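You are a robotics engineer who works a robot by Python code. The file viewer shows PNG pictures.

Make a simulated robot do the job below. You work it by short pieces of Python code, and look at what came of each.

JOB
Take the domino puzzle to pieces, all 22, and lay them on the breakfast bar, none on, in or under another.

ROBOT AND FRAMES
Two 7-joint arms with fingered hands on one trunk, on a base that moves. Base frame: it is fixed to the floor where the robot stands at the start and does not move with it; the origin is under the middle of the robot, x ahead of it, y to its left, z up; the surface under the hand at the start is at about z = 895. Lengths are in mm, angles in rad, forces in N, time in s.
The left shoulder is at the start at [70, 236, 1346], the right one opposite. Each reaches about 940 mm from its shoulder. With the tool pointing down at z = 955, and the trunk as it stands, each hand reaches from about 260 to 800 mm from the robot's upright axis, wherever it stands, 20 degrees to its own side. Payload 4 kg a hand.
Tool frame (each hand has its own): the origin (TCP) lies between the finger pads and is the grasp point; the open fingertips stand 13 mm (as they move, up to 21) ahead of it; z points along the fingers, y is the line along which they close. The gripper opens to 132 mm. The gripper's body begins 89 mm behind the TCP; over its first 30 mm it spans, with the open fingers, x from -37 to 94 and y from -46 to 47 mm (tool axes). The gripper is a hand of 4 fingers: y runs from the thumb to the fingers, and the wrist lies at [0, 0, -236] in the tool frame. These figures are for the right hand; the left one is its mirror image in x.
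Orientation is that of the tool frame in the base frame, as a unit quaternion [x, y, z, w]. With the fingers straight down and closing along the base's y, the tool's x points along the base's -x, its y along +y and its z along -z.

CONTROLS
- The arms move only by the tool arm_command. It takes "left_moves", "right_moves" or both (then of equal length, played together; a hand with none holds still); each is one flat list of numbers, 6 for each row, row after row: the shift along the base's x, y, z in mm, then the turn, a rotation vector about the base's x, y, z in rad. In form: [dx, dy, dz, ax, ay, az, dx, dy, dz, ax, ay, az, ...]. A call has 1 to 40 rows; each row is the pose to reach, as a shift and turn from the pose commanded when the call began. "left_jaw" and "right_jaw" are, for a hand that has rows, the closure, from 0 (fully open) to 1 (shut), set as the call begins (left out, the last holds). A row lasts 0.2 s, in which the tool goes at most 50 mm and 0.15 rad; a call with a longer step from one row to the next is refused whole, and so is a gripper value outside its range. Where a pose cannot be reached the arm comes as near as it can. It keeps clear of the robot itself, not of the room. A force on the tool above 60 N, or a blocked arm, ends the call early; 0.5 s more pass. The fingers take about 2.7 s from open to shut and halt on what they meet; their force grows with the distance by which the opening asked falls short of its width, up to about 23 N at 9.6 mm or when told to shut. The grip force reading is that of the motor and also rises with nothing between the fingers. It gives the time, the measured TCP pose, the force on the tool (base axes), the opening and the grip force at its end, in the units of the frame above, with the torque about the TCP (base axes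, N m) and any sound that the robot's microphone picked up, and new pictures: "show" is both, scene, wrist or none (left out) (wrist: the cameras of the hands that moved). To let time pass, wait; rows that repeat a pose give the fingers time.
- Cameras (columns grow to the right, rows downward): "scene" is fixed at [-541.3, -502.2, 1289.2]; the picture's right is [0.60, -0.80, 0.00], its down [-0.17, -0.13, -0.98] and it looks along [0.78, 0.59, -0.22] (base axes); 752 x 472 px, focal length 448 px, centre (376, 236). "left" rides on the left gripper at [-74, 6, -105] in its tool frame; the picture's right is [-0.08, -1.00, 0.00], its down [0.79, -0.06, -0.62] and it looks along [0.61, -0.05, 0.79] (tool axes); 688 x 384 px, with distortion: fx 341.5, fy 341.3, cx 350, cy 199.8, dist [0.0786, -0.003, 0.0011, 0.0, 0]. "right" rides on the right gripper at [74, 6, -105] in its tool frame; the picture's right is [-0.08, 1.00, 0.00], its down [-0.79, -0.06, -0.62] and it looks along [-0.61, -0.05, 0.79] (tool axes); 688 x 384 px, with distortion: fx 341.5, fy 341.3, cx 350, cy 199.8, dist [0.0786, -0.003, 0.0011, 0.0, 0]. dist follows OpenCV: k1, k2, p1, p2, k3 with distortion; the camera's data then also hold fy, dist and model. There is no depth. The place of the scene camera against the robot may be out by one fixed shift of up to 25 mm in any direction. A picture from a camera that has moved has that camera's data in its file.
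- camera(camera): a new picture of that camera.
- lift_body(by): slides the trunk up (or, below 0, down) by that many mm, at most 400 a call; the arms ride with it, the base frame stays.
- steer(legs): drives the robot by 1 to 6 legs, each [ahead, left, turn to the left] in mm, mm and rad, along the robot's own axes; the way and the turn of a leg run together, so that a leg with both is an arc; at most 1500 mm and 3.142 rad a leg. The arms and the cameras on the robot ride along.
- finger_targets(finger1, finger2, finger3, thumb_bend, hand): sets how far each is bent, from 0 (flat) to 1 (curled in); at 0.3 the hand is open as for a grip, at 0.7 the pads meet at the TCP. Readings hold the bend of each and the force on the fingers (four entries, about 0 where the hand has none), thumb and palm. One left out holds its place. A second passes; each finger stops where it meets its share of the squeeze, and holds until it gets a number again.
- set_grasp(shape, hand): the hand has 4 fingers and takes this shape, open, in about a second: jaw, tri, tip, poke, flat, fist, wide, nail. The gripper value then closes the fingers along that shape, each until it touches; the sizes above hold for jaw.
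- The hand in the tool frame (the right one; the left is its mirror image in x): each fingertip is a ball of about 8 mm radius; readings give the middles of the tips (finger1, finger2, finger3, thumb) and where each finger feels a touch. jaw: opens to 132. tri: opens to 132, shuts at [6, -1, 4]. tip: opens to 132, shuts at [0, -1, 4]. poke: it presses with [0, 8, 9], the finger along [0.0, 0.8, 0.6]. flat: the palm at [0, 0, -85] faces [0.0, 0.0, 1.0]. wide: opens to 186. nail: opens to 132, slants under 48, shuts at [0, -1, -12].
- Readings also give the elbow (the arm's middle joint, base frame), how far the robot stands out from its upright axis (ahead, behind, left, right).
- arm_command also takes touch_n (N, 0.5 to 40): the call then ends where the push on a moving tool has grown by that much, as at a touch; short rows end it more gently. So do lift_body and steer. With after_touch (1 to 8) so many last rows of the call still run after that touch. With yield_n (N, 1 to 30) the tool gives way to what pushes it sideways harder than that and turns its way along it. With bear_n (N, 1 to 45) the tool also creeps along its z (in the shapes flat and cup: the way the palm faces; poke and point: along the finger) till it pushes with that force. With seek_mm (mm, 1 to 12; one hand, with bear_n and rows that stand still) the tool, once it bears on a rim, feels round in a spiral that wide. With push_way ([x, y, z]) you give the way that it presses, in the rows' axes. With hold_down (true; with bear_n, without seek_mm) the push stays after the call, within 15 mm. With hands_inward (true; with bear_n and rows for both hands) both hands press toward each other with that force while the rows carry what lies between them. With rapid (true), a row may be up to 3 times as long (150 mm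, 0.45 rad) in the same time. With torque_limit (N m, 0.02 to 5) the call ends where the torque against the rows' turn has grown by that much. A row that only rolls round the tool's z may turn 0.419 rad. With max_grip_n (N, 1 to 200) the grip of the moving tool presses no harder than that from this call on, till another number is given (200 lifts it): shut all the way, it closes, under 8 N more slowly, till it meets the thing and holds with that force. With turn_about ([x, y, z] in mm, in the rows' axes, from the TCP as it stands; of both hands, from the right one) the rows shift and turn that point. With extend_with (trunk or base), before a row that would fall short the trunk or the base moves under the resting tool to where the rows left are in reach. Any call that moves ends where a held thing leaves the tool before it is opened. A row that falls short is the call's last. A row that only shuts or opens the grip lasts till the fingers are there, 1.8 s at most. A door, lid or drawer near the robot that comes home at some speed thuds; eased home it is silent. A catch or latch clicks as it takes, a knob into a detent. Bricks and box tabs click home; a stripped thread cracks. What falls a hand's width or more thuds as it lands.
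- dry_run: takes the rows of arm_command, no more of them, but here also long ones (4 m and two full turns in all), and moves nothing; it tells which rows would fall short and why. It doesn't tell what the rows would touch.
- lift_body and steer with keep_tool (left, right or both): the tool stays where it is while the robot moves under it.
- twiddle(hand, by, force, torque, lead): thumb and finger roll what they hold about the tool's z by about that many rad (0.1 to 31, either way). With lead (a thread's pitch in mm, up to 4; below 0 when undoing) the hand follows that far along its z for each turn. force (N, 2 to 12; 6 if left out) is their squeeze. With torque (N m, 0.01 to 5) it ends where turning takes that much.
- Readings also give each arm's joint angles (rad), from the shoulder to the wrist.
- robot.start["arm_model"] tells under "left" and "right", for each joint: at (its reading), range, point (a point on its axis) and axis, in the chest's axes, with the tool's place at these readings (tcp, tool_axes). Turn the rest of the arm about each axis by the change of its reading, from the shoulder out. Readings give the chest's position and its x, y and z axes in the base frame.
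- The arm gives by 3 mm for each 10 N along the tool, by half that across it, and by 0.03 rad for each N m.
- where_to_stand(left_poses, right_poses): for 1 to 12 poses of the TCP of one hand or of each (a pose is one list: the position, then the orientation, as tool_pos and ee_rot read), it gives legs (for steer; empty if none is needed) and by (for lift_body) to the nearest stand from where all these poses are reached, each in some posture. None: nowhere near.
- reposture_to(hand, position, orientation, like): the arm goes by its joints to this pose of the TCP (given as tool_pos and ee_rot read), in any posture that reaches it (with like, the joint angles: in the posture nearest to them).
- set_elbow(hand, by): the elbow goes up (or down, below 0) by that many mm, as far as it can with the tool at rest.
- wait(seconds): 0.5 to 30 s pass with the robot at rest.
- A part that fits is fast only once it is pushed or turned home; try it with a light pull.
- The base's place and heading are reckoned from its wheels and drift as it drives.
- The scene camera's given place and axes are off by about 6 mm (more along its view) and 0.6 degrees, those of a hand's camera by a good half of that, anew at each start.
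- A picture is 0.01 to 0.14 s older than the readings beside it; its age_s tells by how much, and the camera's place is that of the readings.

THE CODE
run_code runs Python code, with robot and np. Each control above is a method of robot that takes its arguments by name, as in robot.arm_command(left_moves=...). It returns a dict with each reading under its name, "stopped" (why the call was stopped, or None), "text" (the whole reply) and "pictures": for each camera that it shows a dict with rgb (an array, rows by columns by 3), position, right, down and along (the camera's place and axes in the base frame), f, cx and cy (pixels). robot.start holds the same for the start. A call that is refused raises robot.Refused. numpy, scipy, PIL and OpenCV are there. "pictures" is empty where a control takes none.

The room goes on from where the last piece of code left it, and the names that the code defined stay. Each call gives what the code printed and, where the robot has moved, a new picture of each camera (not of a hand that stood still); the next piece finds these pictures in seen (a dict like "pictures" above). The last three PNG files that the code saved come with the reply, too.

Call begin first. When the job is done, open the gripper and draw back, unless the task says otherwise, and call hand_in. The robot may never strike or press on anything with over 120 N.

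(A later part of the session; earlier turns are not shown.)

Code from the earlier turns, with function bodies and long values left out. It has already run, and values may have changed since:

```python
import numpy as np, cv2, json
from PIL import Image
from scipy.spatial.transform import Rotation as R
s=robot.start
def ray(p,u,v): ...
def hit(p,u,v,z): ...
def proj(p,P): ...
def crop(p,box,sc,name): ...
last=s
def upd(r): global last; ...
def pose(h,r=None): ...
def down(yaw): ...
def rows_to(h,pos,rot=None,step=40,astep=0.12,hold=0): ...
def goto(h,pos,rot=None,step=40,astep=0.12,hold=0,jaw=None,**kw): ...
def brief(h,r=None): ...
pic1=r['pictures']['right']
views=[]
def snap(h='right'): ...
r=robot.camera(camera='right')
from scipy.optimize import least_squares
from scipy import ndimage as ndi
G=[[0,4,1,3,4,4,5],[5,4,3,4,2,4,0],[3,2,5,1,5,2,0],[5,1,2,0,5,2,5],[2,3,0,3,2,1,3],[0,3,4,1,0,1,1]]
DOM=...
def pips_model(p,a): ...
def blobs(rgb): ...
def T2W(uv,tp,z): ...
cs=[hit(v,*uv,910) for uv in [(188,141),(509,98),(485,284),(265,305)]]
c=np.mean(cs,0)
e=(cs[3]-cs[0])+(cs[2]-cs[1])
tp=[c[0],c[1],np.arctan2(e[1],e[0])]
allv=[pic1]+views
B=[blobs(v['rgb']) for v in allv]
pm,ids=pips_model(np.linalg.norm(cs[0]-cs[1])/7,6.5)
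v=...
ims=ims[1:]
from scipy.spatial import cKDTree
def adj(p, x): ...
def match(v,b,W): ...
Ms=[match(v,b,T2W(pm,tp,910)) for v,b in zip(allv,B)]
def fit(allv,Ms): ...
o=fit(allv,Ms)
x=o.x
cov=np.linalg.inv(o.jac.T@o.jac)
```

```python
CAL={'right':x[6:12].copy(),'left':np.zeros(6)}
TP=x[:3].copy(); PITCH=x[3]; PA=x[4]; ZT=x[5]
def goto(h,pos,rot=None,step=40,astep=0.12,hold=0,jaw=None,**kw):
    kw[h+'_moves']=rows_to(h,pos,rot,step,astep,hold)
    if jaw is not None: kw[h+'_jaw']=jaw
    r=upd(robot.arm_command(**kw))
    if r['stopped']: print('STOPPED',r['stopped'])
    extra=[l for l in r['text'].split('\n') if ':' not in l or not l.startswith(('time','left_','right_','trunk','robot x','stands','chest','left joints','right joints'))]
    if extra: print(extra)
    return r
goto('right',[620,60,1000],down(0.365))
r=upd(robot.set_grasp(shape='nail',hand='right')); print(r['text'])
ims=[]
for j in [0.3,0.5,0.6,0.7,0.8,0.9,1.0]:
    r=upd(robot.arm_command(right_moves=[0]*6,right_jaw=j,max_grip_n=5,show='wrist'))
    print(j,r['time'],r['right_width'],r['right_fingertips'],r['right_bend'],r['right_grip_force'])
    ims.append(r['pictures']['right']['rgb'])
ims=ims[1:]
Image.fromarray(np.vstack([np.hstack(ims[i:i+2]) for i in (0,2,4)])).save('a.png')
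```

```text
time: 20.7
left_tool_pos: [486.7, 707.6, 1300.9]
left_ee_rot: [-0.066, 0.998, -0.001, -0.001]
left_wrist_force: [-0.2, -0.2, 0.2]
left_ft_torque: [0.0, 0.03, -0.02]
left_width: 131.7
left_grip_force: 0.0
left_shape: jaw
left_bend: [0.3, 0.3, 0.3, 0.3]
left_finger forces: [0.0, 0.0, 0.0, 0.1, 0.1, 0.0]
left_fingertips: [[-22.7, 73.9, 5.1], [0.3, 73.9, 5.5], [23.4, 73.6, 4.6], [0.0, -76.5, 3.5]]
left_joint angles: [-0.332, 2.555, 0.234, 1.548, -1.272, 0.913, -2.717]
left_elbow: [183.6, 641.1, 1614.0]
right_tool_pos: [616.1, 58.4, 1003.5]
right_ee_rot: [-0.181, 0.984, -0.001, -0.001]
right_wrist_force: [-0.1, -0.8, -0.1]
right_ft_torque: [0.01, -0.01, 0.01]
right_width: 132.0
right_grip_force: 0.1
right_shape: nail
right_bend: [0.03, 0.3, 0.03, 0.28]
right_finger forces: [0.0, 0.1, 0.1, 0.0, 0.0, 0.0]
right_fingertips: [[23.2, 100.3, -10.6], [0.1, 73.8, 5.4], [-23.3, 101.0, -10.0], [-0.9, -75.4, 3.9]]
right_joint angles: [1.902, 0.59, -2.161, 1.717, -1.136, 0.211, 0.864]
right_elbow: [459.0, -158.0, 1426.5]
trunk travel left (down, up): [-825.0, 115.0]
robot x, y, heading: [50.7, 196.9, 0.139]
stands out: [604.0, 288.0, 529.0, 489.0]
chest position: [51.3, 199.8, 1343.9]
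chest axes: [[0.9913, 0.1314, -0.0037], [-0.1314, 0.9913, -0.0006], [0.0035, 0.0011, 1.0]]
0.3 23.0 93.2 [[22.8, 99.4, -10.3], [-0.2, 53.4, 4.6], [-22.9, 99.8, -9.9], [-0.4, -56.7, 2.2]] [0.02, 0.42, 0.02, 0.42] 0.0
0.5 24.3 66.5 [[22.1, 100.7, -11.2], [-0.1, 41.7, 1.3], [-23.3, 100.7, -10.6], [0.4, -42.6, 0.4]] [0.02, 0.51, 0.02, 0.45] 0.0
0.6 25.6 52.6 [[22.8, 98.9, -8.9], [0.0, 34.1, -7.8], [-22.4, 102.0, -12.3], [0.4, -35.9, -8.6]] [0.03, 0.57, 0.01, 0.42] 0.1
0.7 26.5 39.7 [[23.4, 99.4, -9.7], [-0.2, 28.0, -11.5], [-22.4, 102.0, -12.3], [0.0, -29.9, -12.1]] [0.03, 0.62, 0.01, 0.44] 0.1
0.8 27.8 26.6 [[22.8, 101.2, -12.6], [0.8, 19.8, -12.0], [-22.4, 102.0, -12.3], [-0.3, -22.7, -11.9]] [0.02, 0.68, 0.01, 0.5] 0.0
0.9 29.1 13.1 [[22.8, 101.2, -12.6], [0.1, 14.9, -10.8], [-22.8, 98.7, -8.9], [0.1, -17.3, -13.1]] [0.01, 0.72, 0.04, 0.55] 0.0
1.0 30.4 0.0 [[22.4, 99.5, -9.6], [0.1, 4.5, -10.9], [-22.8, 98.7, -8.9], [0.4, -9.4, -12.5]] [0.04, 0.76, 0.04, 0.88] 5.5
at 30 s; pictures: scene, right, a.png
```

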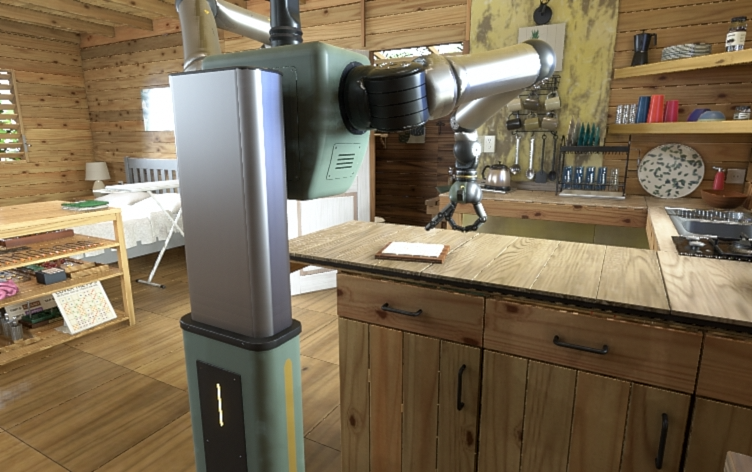

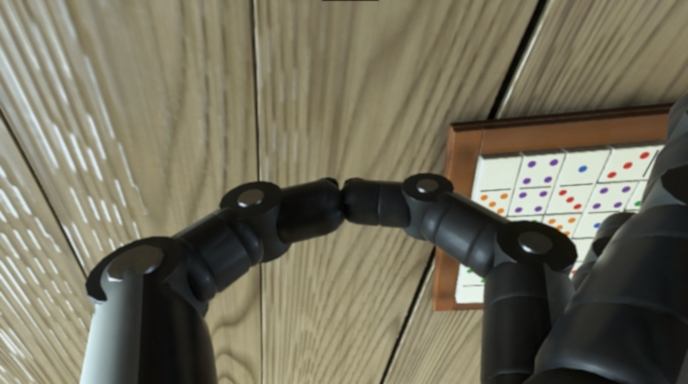

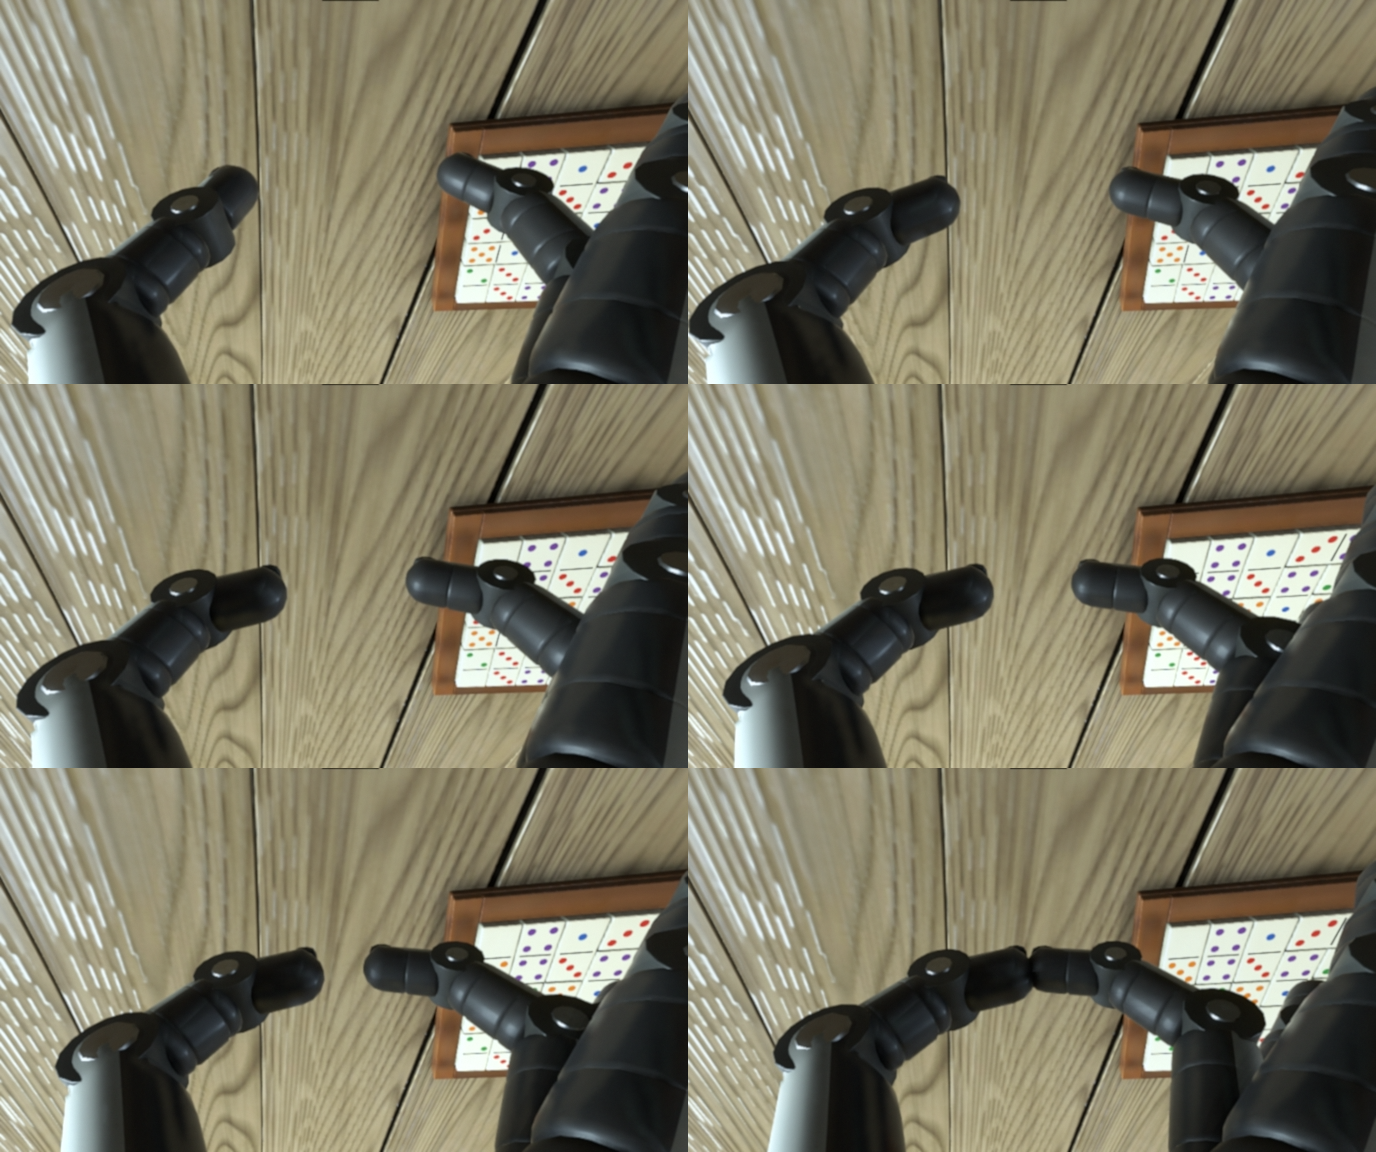

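```python
r=upd(robot.arm_command(right_moves=[0]*6,right_jaw=0.76,show='wrist'))
crop(r['pictures']['right'],(220,140,480,260),5,'b.png')
goto('right',[620,150,1100],down(1.3))
brief('right'); print(last['right_joint angles'])
for yaw in (1.0,1.3,1.57):
    rr=robot.dry_run(left_moves=rows_to('left',[560,330,1180],down(yaw),step=100,astep=0.3)); print(yaw,rr['text'])
```

```text
right t 33.8 pos [622.0, 151.3, 1097.5] q [-0.606, 0.795, 0.002, 0.0] F [-0.7, 0.5, -0.6] w 31.2 g 0.1 ff [0.0, 0.0, 0.0, 0.1, 0.0, 0.0]
[2.084, 0.354, -2.147, 1.637, -1.152, 0.454, 0.07]
1.0 left hand would fall short: row 4, 5 (row 4: joint 2, 5 at its end (1 is at the shoulder); short by 52.0 mm and 0.105 rad; another posture of the arm reaches the last pose; with extend_with the robot looks for a place from which the rows are in reach)
left fingertips at the last pose, as now bent (base frame): [[509.0, 388.0, 1176.0], [496.0, 368.0, 1176.0], [484.0, 349.0, 1176.0], [622.0, 287.0, 1177.0]]
1.3 left hand would fall short: row 4, 5 (row 4: joint 2, 5 at its end (1 is at the shoulder); short by 52.0 mm and 0.157 rad; another posture of the arm reaches the last pose; with extend_with the robot looks for a place from which the rows are in reach)
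left fingertips at the last pose, as now bent (base frame): [[493.0, 370.0, 1176.0], [487.0, 348.0, 1176.0], [481.0, 326.0, 1176.0], [632.0, 308.0, 1177.0]]
1.57 left hand would fall short: row 4, 5 (row 4: joint 2, 5 at its end (1 is at the shoulder); short by 52.0 mm and 0.175 rad; another posture of the arm reaches the last pose; with extend_with the robot looks for a place from which the rows are in reach)
left fingertips at the last pose, as now bent (base frame): [[484.0, 352.0, 1176.0], [484.0, 329.0, 1176.0], [484.0, 306.0, 1176.0], [634.0, 329.0, 1177.0]]
at 34 s; pictures: scene, right, b.png
```

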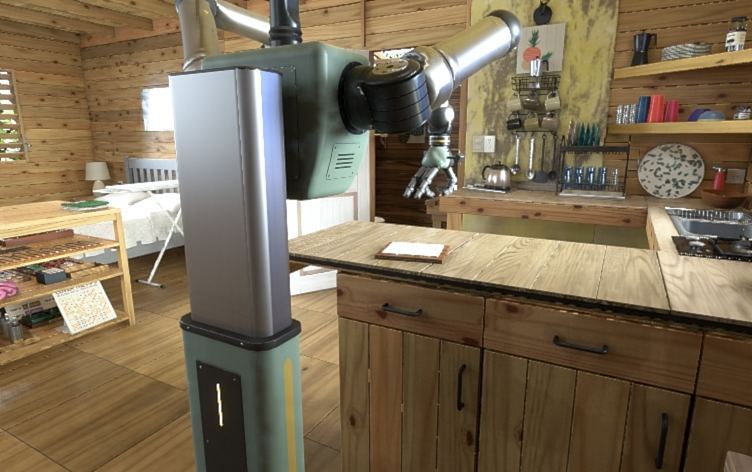

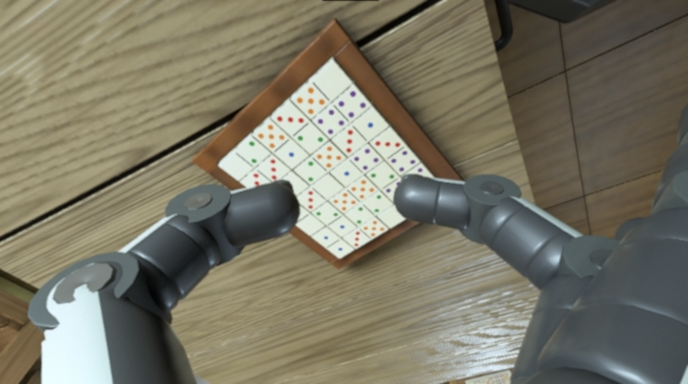

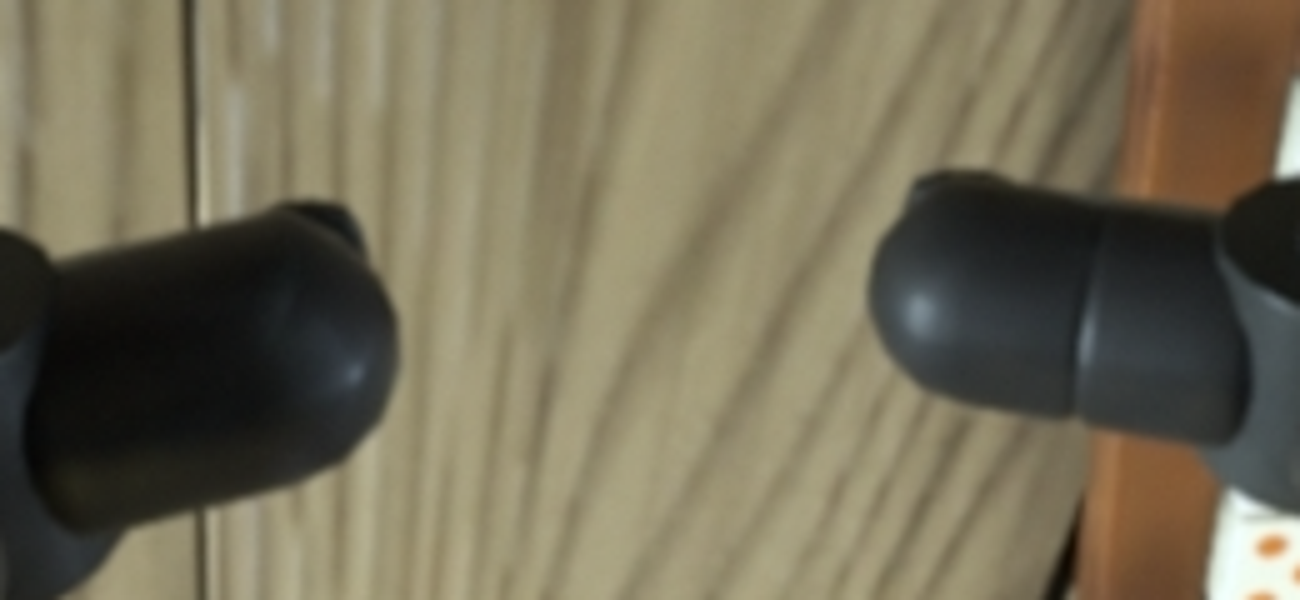

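```python
AM=s['arm_model']
def fk(h,q,full=False):
    m=AM[h]; Rm=np.eye(3); t=np.zeros(3); pts=[]
    for i in range(7):
        a=np.array(m['axis'][i]); a/=np.linalg.norm(a); p=np.array(m['point'][i])
        pts.append(Rm@p+t)
        Ri=R.from_rotvec(a*(q[i]-m['at'][i])).as_matrix()
        t=t+Rm@(p-Ri@p); Rm=Rm@Ri
    P=Rm@np.array(m['tcp'])+t; A=Rm@np.array(m['tool_axes']).T
    return (P,A,np.array(pts)) if full else (P,A)
def chest():
    return np.array(last['chest position']),np.array(last['chest axes']).T
q=last['right_joint angles']; P_,A_,pts=fk('right',q,True); c0,C=chest(); print(C@P_+c0,pose('right')[0]); print(C@A_); print(pose('right')[1].as_matrix())
print(P_,pts[3])
for sg in [(1,1,1),(-1,-1,-1),(-1,1,1),(1,-1,1)]:
    qq=np.array(q); qq[[2,4,6]]*=sg
    P2,A2,pts2=fk('left',qq,True); print(sg,P2,pts2[3],A2[:,2],A2[:,1])
print(A_[:,2],A_[:,1])
```

```text
[ 618.243  148.483 1099.127] [ 622.   151.3 1097.5]
[[-0.266 -0.964 -0.001]
 [-0.964  0.266  0.005]
 [-0.005  0.002 -1.   ]]
[[-0.265 -0.964 -0.002]
 [-0.964  0.265  0.003]
 [-0.002  0.003 -1.   ]]
[ 556.15  -125.527 -243.016] [ 365.123 -333.388  150.566]
(1, 1, 1) [ 556.252  122.417 -242.639] [365.109 329.164 151.463] [ 0.004 -0.003 -1.   ] [-0.921 -0.39  -0.002]
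(-1, -1, -1) [ 429.141  518.286 -314.432] [349.207 378.563 142.568] [ 0.104 -0.314 -0.944] [-0.974 -0.225 -0.032]
(-1, 1, 1) [121.639 789.343  23.958] [349.207 378.563 142.568] [-0.846  0.523  0.102] [-0.479 -0.662 -0.577]
(1, -1, 1) [ 423.452 -149.936  194.082] [365.109 329.164 151.463] [-0.407 -0.844  0.349] [-0.781  0.122 -0.613]
[ 0.004  0.006 -1.   ] [-0.921  0.39  -0.001]
at 34 s; pictures: none, as the robot has not moved
```

```python
def ik(h,pos,rot,q0,reg=1.0):
    c0,C=chest(); Pt=C.T@(np.array(pos)-c0); At=C.T@rot.as_matrix()
    rg=np.array(AM[h]['range']); q0=np.clip(np.array(q0,float),rg[:,0]+0.02,rg[:,1]-0.02)
    def f(q):
        P,A=fk(h,q); return np.r_[P-Pt,R.from_matrix(A@At.T).as_rotvec()*300,(q-q0)*reg]
    o=least_squares(f,q0,bounds=(rg[:,0]+0.01,rg[:,1]-0.01))
    return o.x,np.linalg.norm(o.fun[:6])
print(ik('left',[560,480,1200],down(1.4),[2.0,0.3,-2.15,1.6,-1.15,0.45,0]))
try:
    r=upd(robot.reposture_to(hand='left',position=[560,480,1230],orientation=list(down(1.4).as_quat()),like=[2.0,0.3,-2.15,1.6,-1.15,0.45,0]))
    print(r['text'])
except robot.Refused as e: print('refused',e)
```

```text
(array([ 2.369,  0.5  , -2.275,  1.702, -1.224,  0.641, -0.807]), np.float64(0.004706505873505628))
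time: 40.9
left_tool_pos: [560.2, 480.3, 1229.9]
left_ee_rot: [-0.644, 0.765, 0.001, 0.0]
left_wrist_force: [0.3, 0.4, 0.6]
left_ft_torque: [0.05, -0.01, 0.04]
left_width: 131.8
left_grip_force: 0.2
left_shape: jaw
left_bend: [0.3, 0.3, 0.3, 0.3]
left_finger forces: [0.0, 0.0, 0.0, 0.1, 0.0, 0.0]
left_fingertips: [[-22.7, 73.9, 5.1], [0.3, 73.9, 5.5], [23.4, 73.6, 4.6], [0.0, -76.5, 3.5]]
left_joint angles: [2.395, 0.501, -2.222, 1.676, -1.314, 0.675, -0.852]
left_elbow: [291.0, 613.6, 1563.9]
right_tool_pos: [621.3, 150.8, 1097.9]
right_ee_rot: [-0.606, 0.795, 0.003, 0.0]
right_wrist_force: [0.1, 0.0, -0.4]
right_ft_torque: [-0.01, 0.03, -0.02]
right_width: 31.2
right_grip_force: 0.0
right_shape: nail
right_bend: [0.02, 0.65, 0.01, 0.5]
right_finger forces: [0.1, 0.0, 0.0, 0.0, 0.0, 0.0]
right_fingertips: [[22.2, 101.3, -11.9], [0.4, 24.1, -10.5], [-23.2, 102.0, -11.4], [0.6, -25.1, -12.5]]
right_joint angles: [2.093, 0.351, -2.161, 1.642, -1.138, 0.457, 0.079]
right_elbow: [457.3, -78.8, 1497.9]
trunk travel left (down, up): [-825.0, 115.0]
robot x, y, heading: [50.7, 196.9, 0.139]
stands out: [639.0, 288.0, 464.0, 409.0]
chest position: [51.7, 200.1, 1345.9]
chest axes: [[0.9913, 0.1315, -0.0039], [-0.1315, 0.9913, -0.0003], [0.0038, 0.0008, 1.0]]
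at 41 s; pictures: scene, left
```

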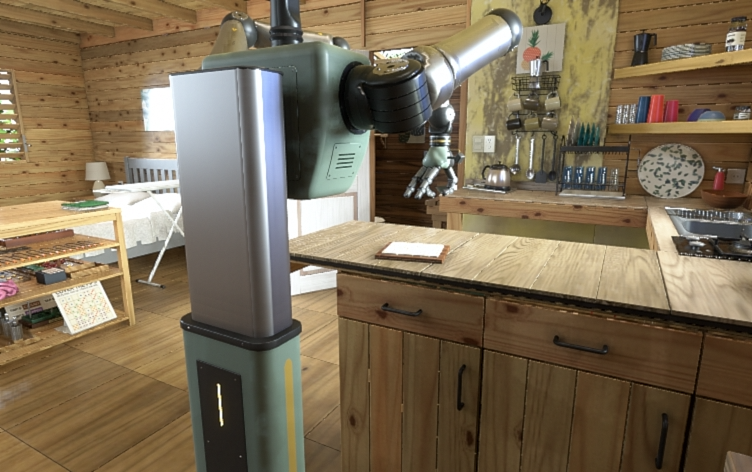

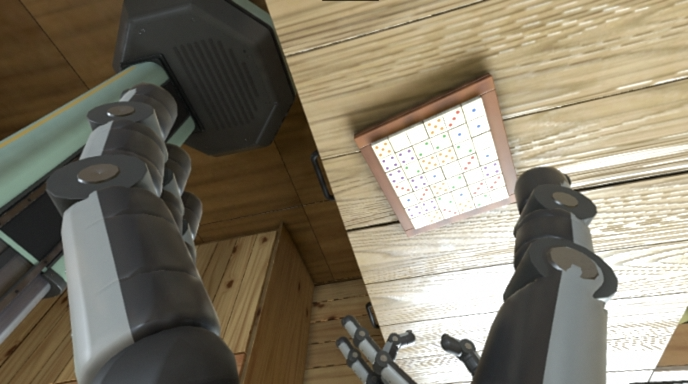

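```python
def rel(h,rows,jaw=None,quiet=False,**kw):
    rows=np.atleast_2d(np.array(rows,float))
    if rows.shape[1]==3: rows=np.c_[rows,np.zeros((len(rows),3))]
    kw[h+'_moves']=[float(a) for a in rows.ravel()]
    if jaw is not None: kw[h+'_jaw']=float(jaw)
    r=upd(robot.arm_command(**kw))
    extra=[l for l in r['text'].split('\n') if ':' not in l or not l.startswith(('time','left_','right_','trunk','robot x','stands','chest','left joints','right joints'))]
    if extra and not quiet: print(extra)
    return r
def probe(h,depth,n=1.5,step=2.0):
    k=int(np.ceil(depth/step))
    return rel(h,[[0,0,-step*(i+1)] for i in range(k)],touch_n=n)
goto('right',[640,20,1000],down(0.365))
goto('right',[640,20,925],down(0.365),hold=1); brief('right')
r=probe('right',40); print(r['text'])
```

```text
right t 44.7 pos [640.7, 22.9, 926.5] q [-0.18, 0.984, 0.0, 0.001] F [-0.6, 0.2, 0.4] w 31.2 g 0.0 ff [0.0, 0.1, 0.0, 0.0, 0.0, 0.0]
["stopped in row 15 (right hand): the force on the tool changed by as much as was asked; the commanded pose now lies on the row's line, as far along as the tool got"]
time: 48.1
left_tool_pos: [559.8, 479.0, 1228.7]
left_ee_rot: [-0.644, 0.765, 0.001, 0.0]
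left_wrist_force: [-0.3, 0.5, -0.2]
left_ft_torque: [0.03, -0.01, 0.04]
left_width: 131.8
left_grip_force: 0.0
left_shape: jaw
left_bend: [0.3, 0.3, 0.3, 0.3]
left_finger forces: [0.0, 0.0, 0.0, 0.0, 0.0, 0.1]
left_fingertips: [[-22.7, 73.9, 5.1], [0.3, 73.9, 5.5], [23.4, 73.6, 4.6], [0.0, -76.5, 3.5]]
left_joint angles: [2.398, 0.499, -2.222, 1.672, -1.318, 0.681, -0.855]
left_elbow: [293.6, 616.1, 1565.0]
right_tool_pos: [642.7, 21.9, 900.8]
right_ee_rot: [-0.18, 0.984, 0.001, 0.001]
right_wrist_force: [0.6, -0.6, -0.7]
right_ft_torque: [0.02, 0.03, -0.02]
right_width: 31.6
right_grip_force: 0.0
right_shape: nail
right_bend: [0.02, 0.65, 0.01, 0.5]
right_finger forces: [0.0, 0.0, 0.3, 0.0, 0.0, 0.1]
right_fingertips: [[22.2, 101.3, -11.9], [0.4, 24.1, -10.5], [-23.2, 102.0, -11.4], [0.6, -25.1, -12.5]]
right_joint angles: [1.676, 0.6, -2.178, 1.511, -1.021, 0.113, 0.688]
right_elbow: [466.1, -157.9, 1357.1]
right joints allow a turn about the tool's z of: [2.443, -3.84]
trunk travel left (down, up): [-823.0, 117.0]
robot x, y, heading: [50.7, 196.9, 0.139]
stands out: [632.0, 288.0, 462.0, 496.0]
chest position: [50.2, 200.2, 1343.8]
chest axes: [[0.9913, 0.1315, -0.0039], [-0.1315, 0.9913, 0.0002], [0.0039, 0.0003, 1.0]]
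stopped in row 15 (right hand): the force on the tool changed by as much as was asked; the commanded pose now lies on the row's line, as far along as the tool got
at 48 s; pictures: scene, right
```

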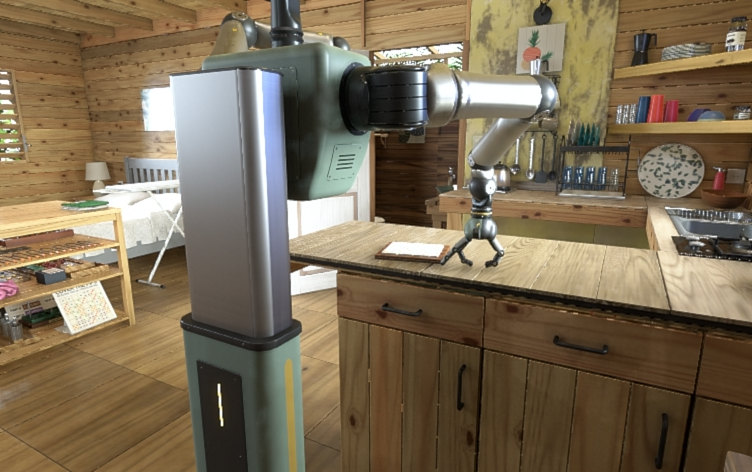

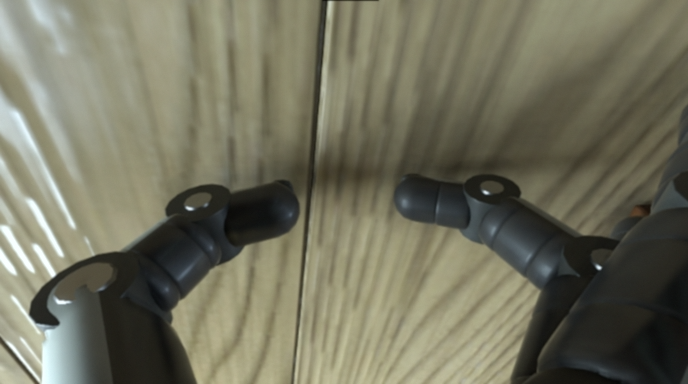

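```python
rel('right',[[0,0,20]])
goto('right',[655,-40,915],down(0.365),hold=1); brief('right')
r=probe('right',30,n=2,step=1.5); brief('right'); print(r['right_fingertips'])
r=rel('right',[[0,0,0]]*5,bear_n=3); brief('right'); print(r['text'])
```

```text
right t 50.5 pos [651.7, -40.4, 915.3] q [-0.185, 0.983, 0.002, 0.0] F [0.2, 0.2, -0.5] w 31.7 g 0.0 ff [0.0, 0.1, 0.0, 0.0, 0.0, 0.1]
["stopped in row 18 (right hand): the force on the tool changed by as much as was asked; the commanded pose now lies on the row's line, as far along as the tool got"]
right t 54.5 pos [654.5, -38.9, 892.1] q [-0.184, 0.983, 0.002, -0.001] F [0.5, -0.2, 0.2] w 32.1 g 0.1 ff [0.0, 0.0, 0.1, 0.1, 0.3, 0.0]
[[22.2, 101.3, -11.9], [0.4, 24.1, -10.5], [-22.8, 101.2, -10.3], [0.0, -25.1, -11.8]]
right t 55.8 pos [654.5, -38.9, 891.8] q [-0.184, 0.983, 0.003, 0.0] F [0.3, 0.6, 4.1] w 32.2 g 0.0 ff [0.0, 1.7, 0.1, 0.0, 1.4, 0.1]
time: 55.8
left_tool_pos: [559.0, 479.6, 1230.0]
left_ee_rot: [-0.644, 0.765, 0.001, 0.0]
left_wrist_force: [0.2, 0.3, 0.4]
left_mean force: [-0.02, 0.19, -0.01]
left_ft_torque: [0.02, 0.03, 0.04]
left_width: 131.8
left_grip_force: 0.0
left_shape: jaw
left_bend: [0.3, 0.3, 0.3, 0.3]
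left_finger forces: [0.0, 0.1, 0.0, 0.0, 0.0, 0.0]
left_fingertips: [[-22.7, 73.9, 5.1], [0.3, 73.9, 5.5], [23.4, 73.6, 4.6], [0.0, -76.5, 3.5]]
left_joint angles: [2.398, 0.497, -2.222, 1.67, -1.318, 0.681, -0.857]
left_elbow: [293.6, 616.1, 1565.0]
right_tool_pos: [654.5, -38.9, 891.8]
right_ee_rot: [-0.184, 0.983, 0.003, 0.0]
right_wrist_force: [0.3, 0.6, 4.1]
right_mean force: [0.22, -0.22, 2.34]
right_ft_torque: [0.04, 0.0, 0.04]
right_width: 32.2
right_grip_force: 0.0
right_shape: nail
right_bend: [0.02, 0.65, 0.02, 0.5]
right_finger forces: [0.0, 1.7, 0.1, 0.0, 1.4, 0.1]
right_fingertips: [[22.2, 101.3, -11.9], [0.4, 24.1, -10.5], [-22.8, 101.2, -10.3], [0.5, -25.0, -12.7]]
right_touch: [-, [0.8, 18.9, -3.0], -, [-0.3, -25.3, -2.9]]
right_joint angles: [1.644, 0.705, -2.161, 1.445, -1.031, 0.12, 0.518]
right_elbow: [452.8, -193.4, 1346.7]
right joints allow a turn about the tool's z of: [2.618, -3.665]
trunk travel left (down, up): [-823.0, 117.0]
robot x, y, heading: [50.7, 196.9, 0.139]
stands out: [632.0, 288.0, 462.0, 525.0]
chest position: [49.9, 200.0, 1343.5]
chest axes: [[0.9913, 0.1315, -0.0037], [-0.1315, 0.9913, 0.0003], [0.0037, 0.0002, 1.0]]
at 56 s; pictures: scene, right
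```

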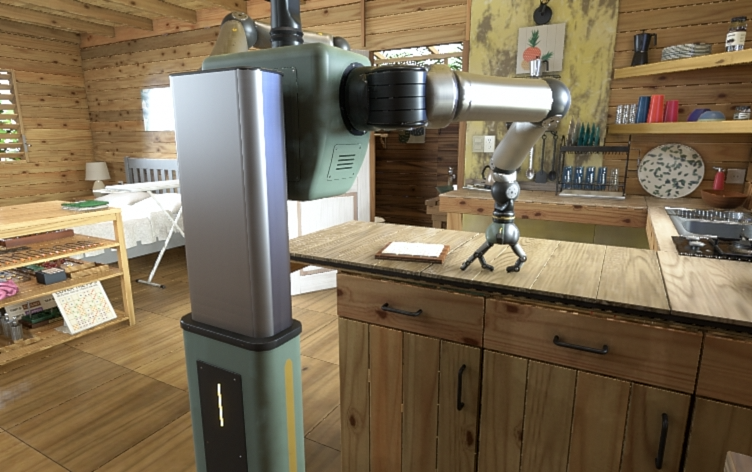

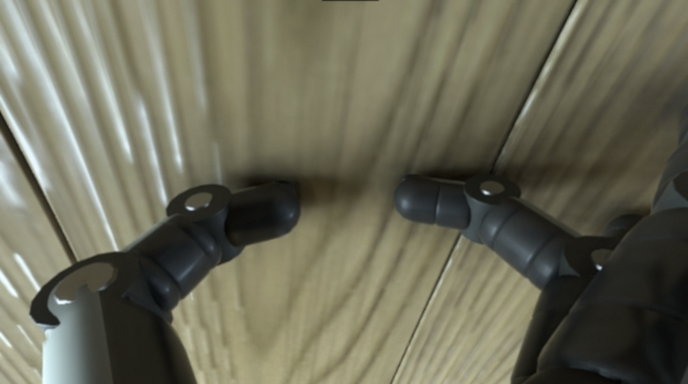

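```python
ZB=894.8
def tw(u,v,z): return T2W(np.array([u,v]),TP,z)[0]
rel('right',[[0,0,25],[0,0,50]])
res={}
for name,(u,v) in {'dom':(-38,30),'rim':(-87,35)}.items():
    goto('right',tw(u,v,945),down(TP[2]))
    goto('right',tw(u,v,925),down(TP[2]),hold=1)
    probe('right',30,n=2,step=1.5)
    r=rel('right',[[0,0,0]]*4,bear_n=3,show='wrist'); brief('right'); print(r.get('right_touch'))
    res[name]=r['pictures']['right']
    rel('right',[[0,0,10],[0,0,30]])
Image.fromarray(np.hstack([res['dom']['rgb'],res['rim']['rgb']])).save('a.png')
```

```text
["stopped in row 10 (right hand): the force on the tool changed by as much as was asked; the commanded pose now lies on the row's line, as far along as the tool got"]
right t 64.2 pos [626.1, 278.4, 911.6] q [-0.18, 0.984, -0.002, 0.001] F [0.7, 0.0, 3.4] w 31.6 g 0.0 ff [0.0, 3.4, 0.0, 0.0, 0.4, 0.1]
[None, [1.4, 19.3, -2.7], None, None]
["stopped in row 13 (right hand): the force on the tool changed by as much as was asked; the commanded pose now lies on the row's line, as far along as the tool got"]
right t 70.6 pos [578.3, 268.4, 906.8] q [-0.18, 0.984, 0.0, -0.001] F [-0.7, -1.0, 4.3] w 31.8 g 0.1 ff [0.0, 1.8, 0.0, 0.0, 1.3, 0.0]
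[None, [-0.7, 19.6, -3.0], None, [0.7, -24.8, -2.2]]
at 71 s; pictures: scene, right, a.png
```

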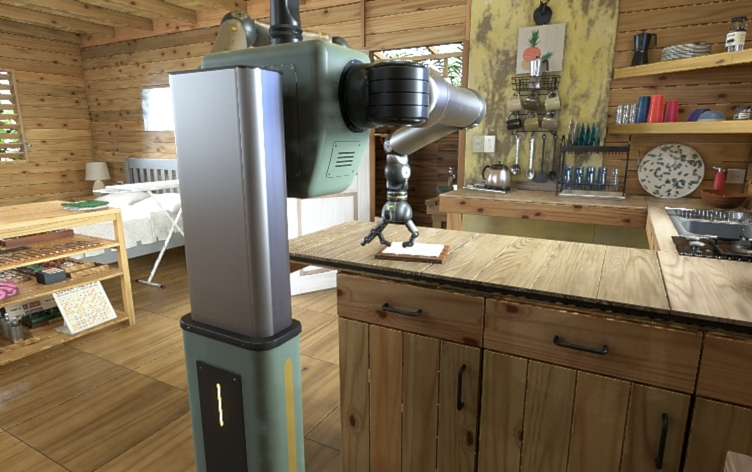

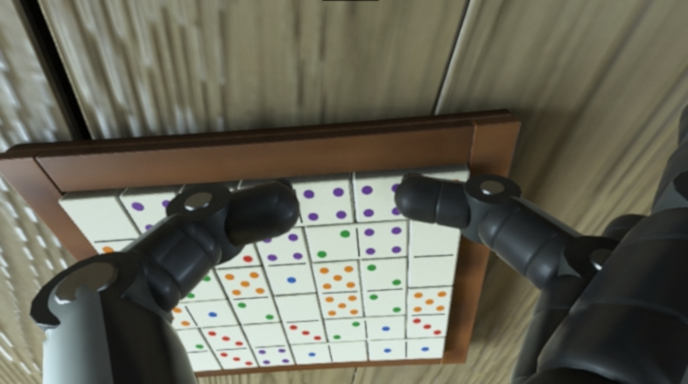

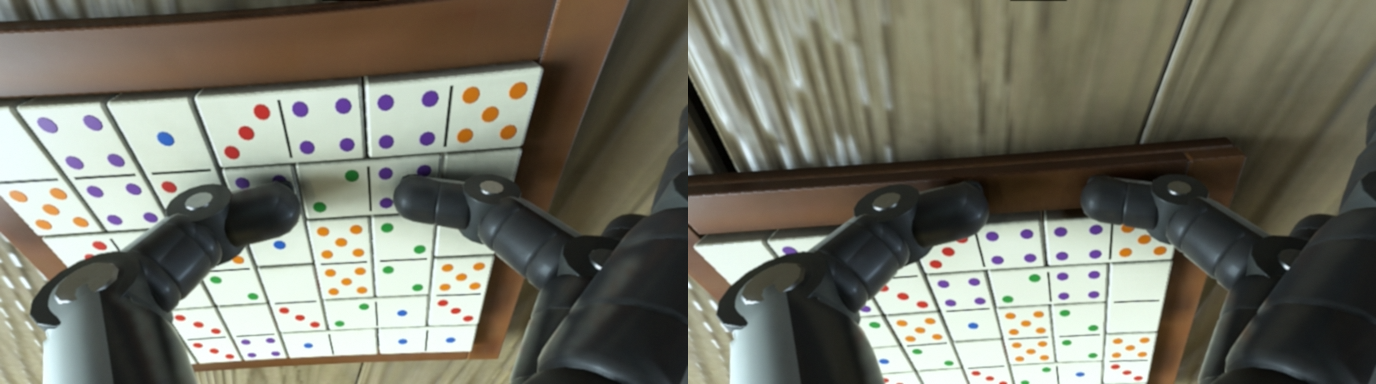

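```python
ZT=914.4; ZR=909.7
newv=[res['dom'],res['rim'],seen['right']]
pm,_=pips_model(26.0,6.7)
allv2=allv+newv
Ms2=Ms+[match(v,blobs(v['rgb']),T2W(pm,TP,ZT)) for v in newv]
print([(len(m[0]),round(m[2],2)) for m in Ms2])
def fit2(allv,Ms,grp):
    n=len(allv)
    def f(x):
        p,a,z=x[3:6]; pm,_=pips_model(p,a); out=[]
        for j,(v,m) in enumerate(zip(allv,Ms)):
            W=T2W(pm,x[:3]+(x[-3:] if grp[j] else 0),z)
            e=x[12+6*j:18+6*j]
            out.append((proj(adj(v,x[6:12]+e),W[m[0]])-m[1]).ravel()/0.6)
            out.append(e[:3]/0.8);out.append(e[3:]/0.003)
        out.append(x[6:9]/3);out.append(x[9:12]/0.006); out.append([(z-ZT)/0.3]); out.append(x[-3:]/[1,1,0.01])
        return np.concatenate(out)
    x0=np.r_[TP,26.0,6.7,ZT,np.zeros(6+6*n+3)]
    return least_squares(f,x0,x_scale='jac')
o=fit2(allv2,Ms2,[0]*7+[1]*3); x=o.x
cov=np.linalg.inv(o.jac.T@o.jac)
print(x[:12],x[-3:]); print(np.sqrt(np.diag(cov))[:12]); print(x[12:-3].reshape(-1,6))
CAL['right']=x[6:12].copy(); TP=x[:3]+x[-3:]; PITCH=x[3]; PA=x[4]
def ortho(p,tp,z,ur=(-115,115),vr=(-130,130),sc=4):
    # top view: rows = -u (far is up), columns = -v (left is left)
    us=np.arange(ur[1],ur[0],-1/sc); vs=np.arange(vr[1],vr[0],-1/sc)
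    U,V=np.meshgrid(us,vs,indexing='ij')
    W=T2W(np.c_[U.ravel(),V.ravel()],tp,z)
    Pc=W-np.array(p['position']); X=Pc@p['right'];Y=Pc@p['down'];Z=Pc@p['along']
    Z=np.where(Z>1,Z,1e-3); xn=X/Z; yn=Y/Z; r2=xn*xn+yn*yn
    k1,k2,p1,p2,k3=p['dist'] if p.get('dist') is not None else [0]*5
    ok=r2<2.2
    d=1+k1*r2+k2*r2*r2
    xd=xn*d+2*p1*xn*yn; yd=yn*d+p1*(r2+2*yn*yn)
    mu=np.where(ok,p['f']*xd+p['cx'],-9).reshape(U.shape).astype(np.float32); mv=np.where(ok,p.get('fy',p['f'])*yd+p['cy'],-9).reshape(U.shape).astype(np.float32)
    return cv2.remap(p['rgb'],mu,mv,cv2.INTER_CUBIC)
pv=adj(newv[2],x[6:12]+x[12+54:18+54])
im=ortho(pv,TP,ZR); Image.fromarray(im).save('a.png')
crop(res['rim'],(400,110,600,240),6,'b.png')
crop(res['dom'],(280,20,580,200),4,'c.png')
```

```text
[(104, np.float64(0.6)), (69, np.float64(0.58)), (103, np.float64(0.65)), (95, np.float64(0.87)), (86, np.float64(0.85)), (97, np.float64(0.7)), (92, np.float64(0.7)), (74, np.float64(0.58)), (60, np.float64(0.46)), (67, np.float64(0.38))]
[674.331 265.357   0.365  25.572   6.624 914.446   0.389  -0.42    3.762   0.003   0.004   0.003] [-0.677  0.009 -0.   ]
[0.87  0.863 0.004 0.106 0.029 0.298 1.092 0.745 1.115 0.001 0.003 0.003]
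[[ 0.673  1.027  0.346 -0.001 -0.     0.001]
 [-0.276 -0.092  0.593  0.001 -0.     0.   ]
 [-0.914 -0.33   0.253  0.    -0.001 -0.   ]
 [ 0.079  0.096 -0.706 -0.     0.001 -0.001]
 [-0.439  0.944 -0.488 -0.002 -0.    -0.   ]
 [ 1.175 -0.306 -0.77   0.001  0.001  0.002]
 [-0.141 -0.697 -0.486 -0.     0.001 -0.001]
 [-0.19  -0.365  0.655  0.001 -0.002 -0.   ]
 [ 0.508  0.039  1.284  0.002  0.001 -0.001]
 [-0.445 -0.344 -0.412 -0.001  0.001  0.002]]
at 71 s; pictures: a.png, b.png, c.png
```

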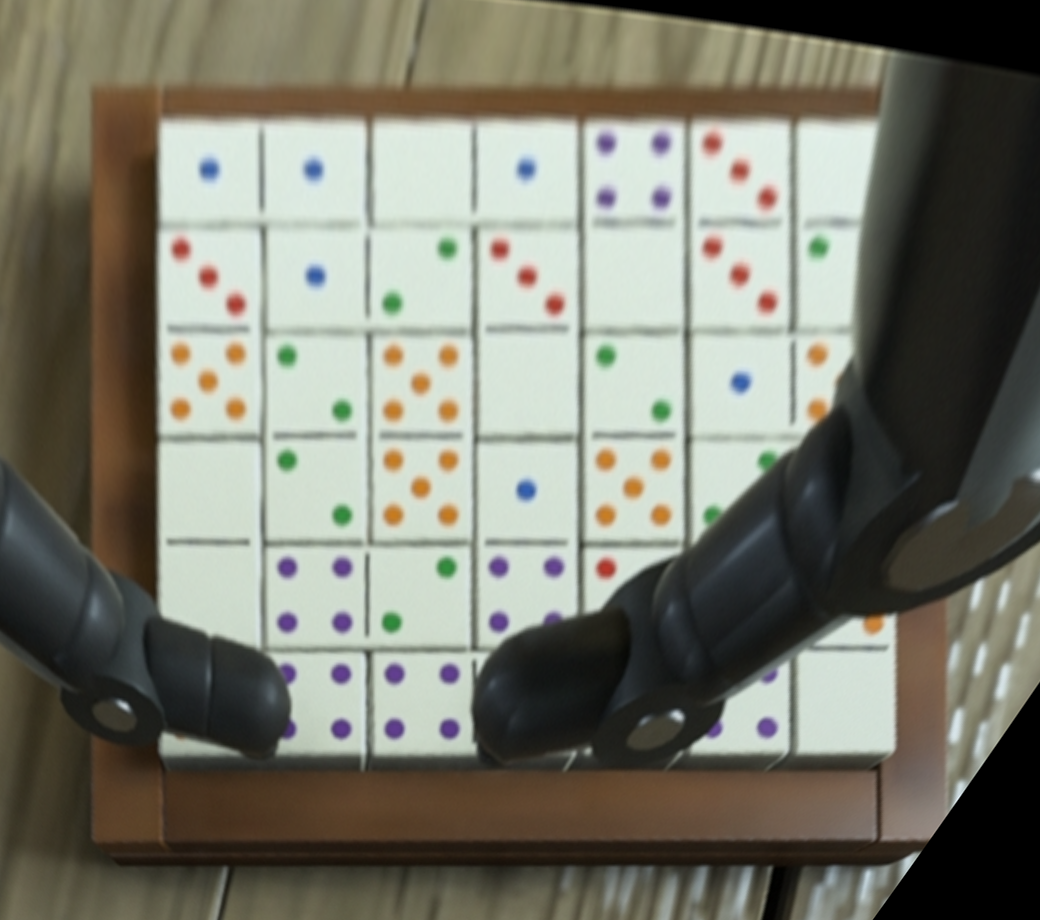

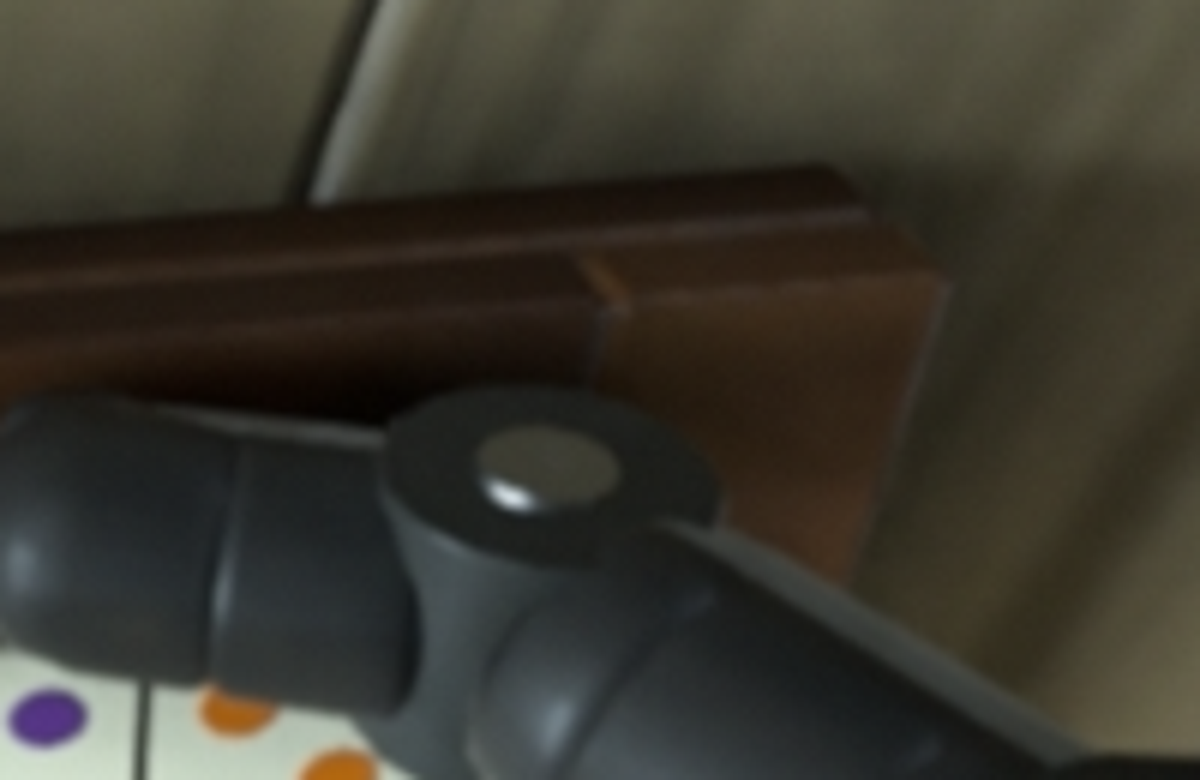

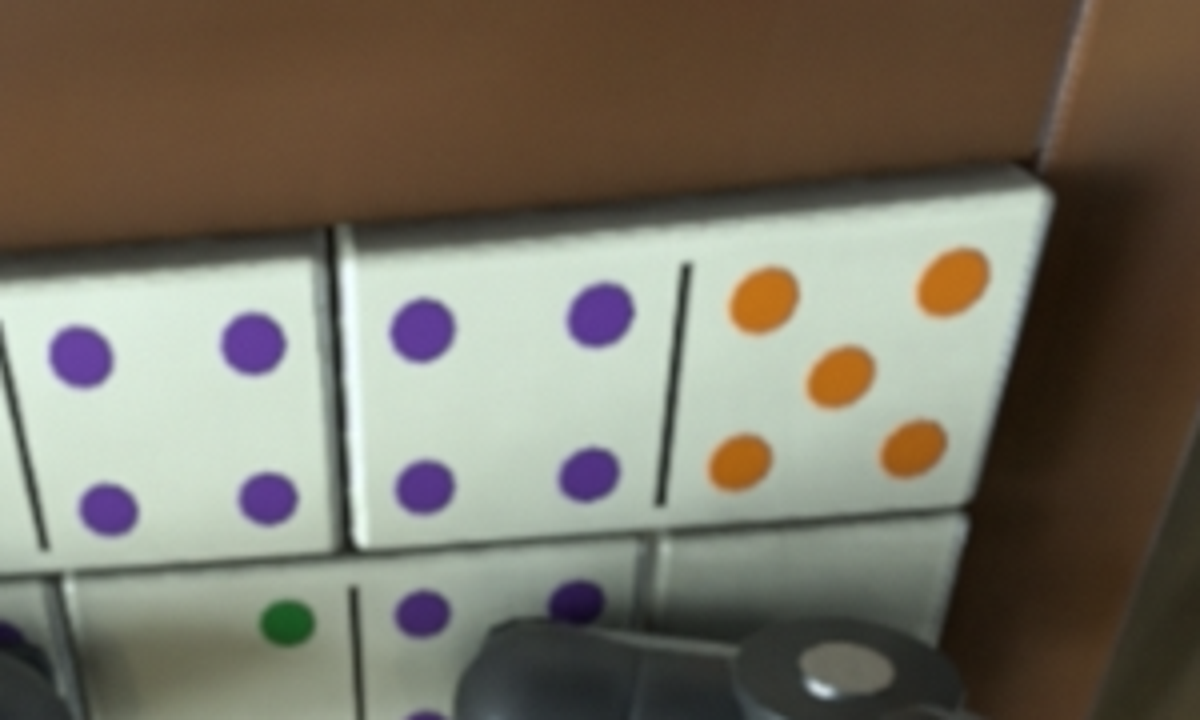

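```python
goto('right',tw(-60,-40,1010),down(TP[2]))
r=upd(robot.steer(legs=[[80,0,0]])); print(r['stopped'],r['robot x, y, heading'])
goto('right',tw(-60,-40,980),down(TP[2]))
r=upd(robot.set_grasp(shape='tip',hand='right'))
ims=[]
for j in [0.4,0.6,0.7,0.76,0.88,1.0]:
    r=upd(robot.arm_command(right_moves=[0]*6,right_jaw=j,max_grip_n=5,show='wrist'))
    print(j,r['time'],r['right_width'],r['right_fingertips'],r['right_bend'],r['right_grip_force'])
    ims.append(r['pictures']['right']['rgb'])
Image.fromarray(np.vstack([np.hstack(ims[i:i+2]) for i in (0,2,4)])).save('a.png')
```

```text
None [129.2, 208.7, 0.127]
0.4 78.2 80.2 [[23.3, 101.6, -11.5], [0.1, 47.6, 4.6], [-23.1, 99.5, -9.3], [0.2, -50.8, 3.3]] [0.03, 0.47, 0.03, 0.45] 0.1
0.6 79.7 53.5 [[23.3, 100.1, -10.0], [-0.4, 34.2, 5.0], [-23.0, 102.4, -12.0], [-0.2, -37.6, 4.0]] [0.03, 0.54, 0.01, 0.53] 0.1
0.7 81.0 38.8 [[22.9, 101.6, -11.8], [0.5, 27.2, 4.4], [-23.0, 102.4, -12.0], [0.1, -28.9, 4.4]] [0.02, 0.58, 0.02, 0.58] 0.0
0.76 81.9 30.2 [[23.4, 99.1, -9.4], [-0.6, 19.6, 4.0], [-23.2, 100.1, -10.1], [-0.6, -23.0, 3.2]] [0.04, 0.63, 0.04, 0.61] 0.2
0.88 83.2 14.9 [[23.2, 102.3, -11.4], [-0.1, 15.7, 5.6], [-22.8, 100.6, -9.4], [0.0, -16.9, 2.9]] [0.02, 0.65, 0.02, 0.65] 0.1
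1.0 84.5 0.2 [[23.3, 98.3, -7.7], [-0.4, 4.6, 4.7], [-22.3, 95.0, -6.2], [0.0, -8.2, 3.5]] [0.06, 0.71, 0.08, 0.7] 5.2
at 85 s; pictures: scene, right, left, a.png
```

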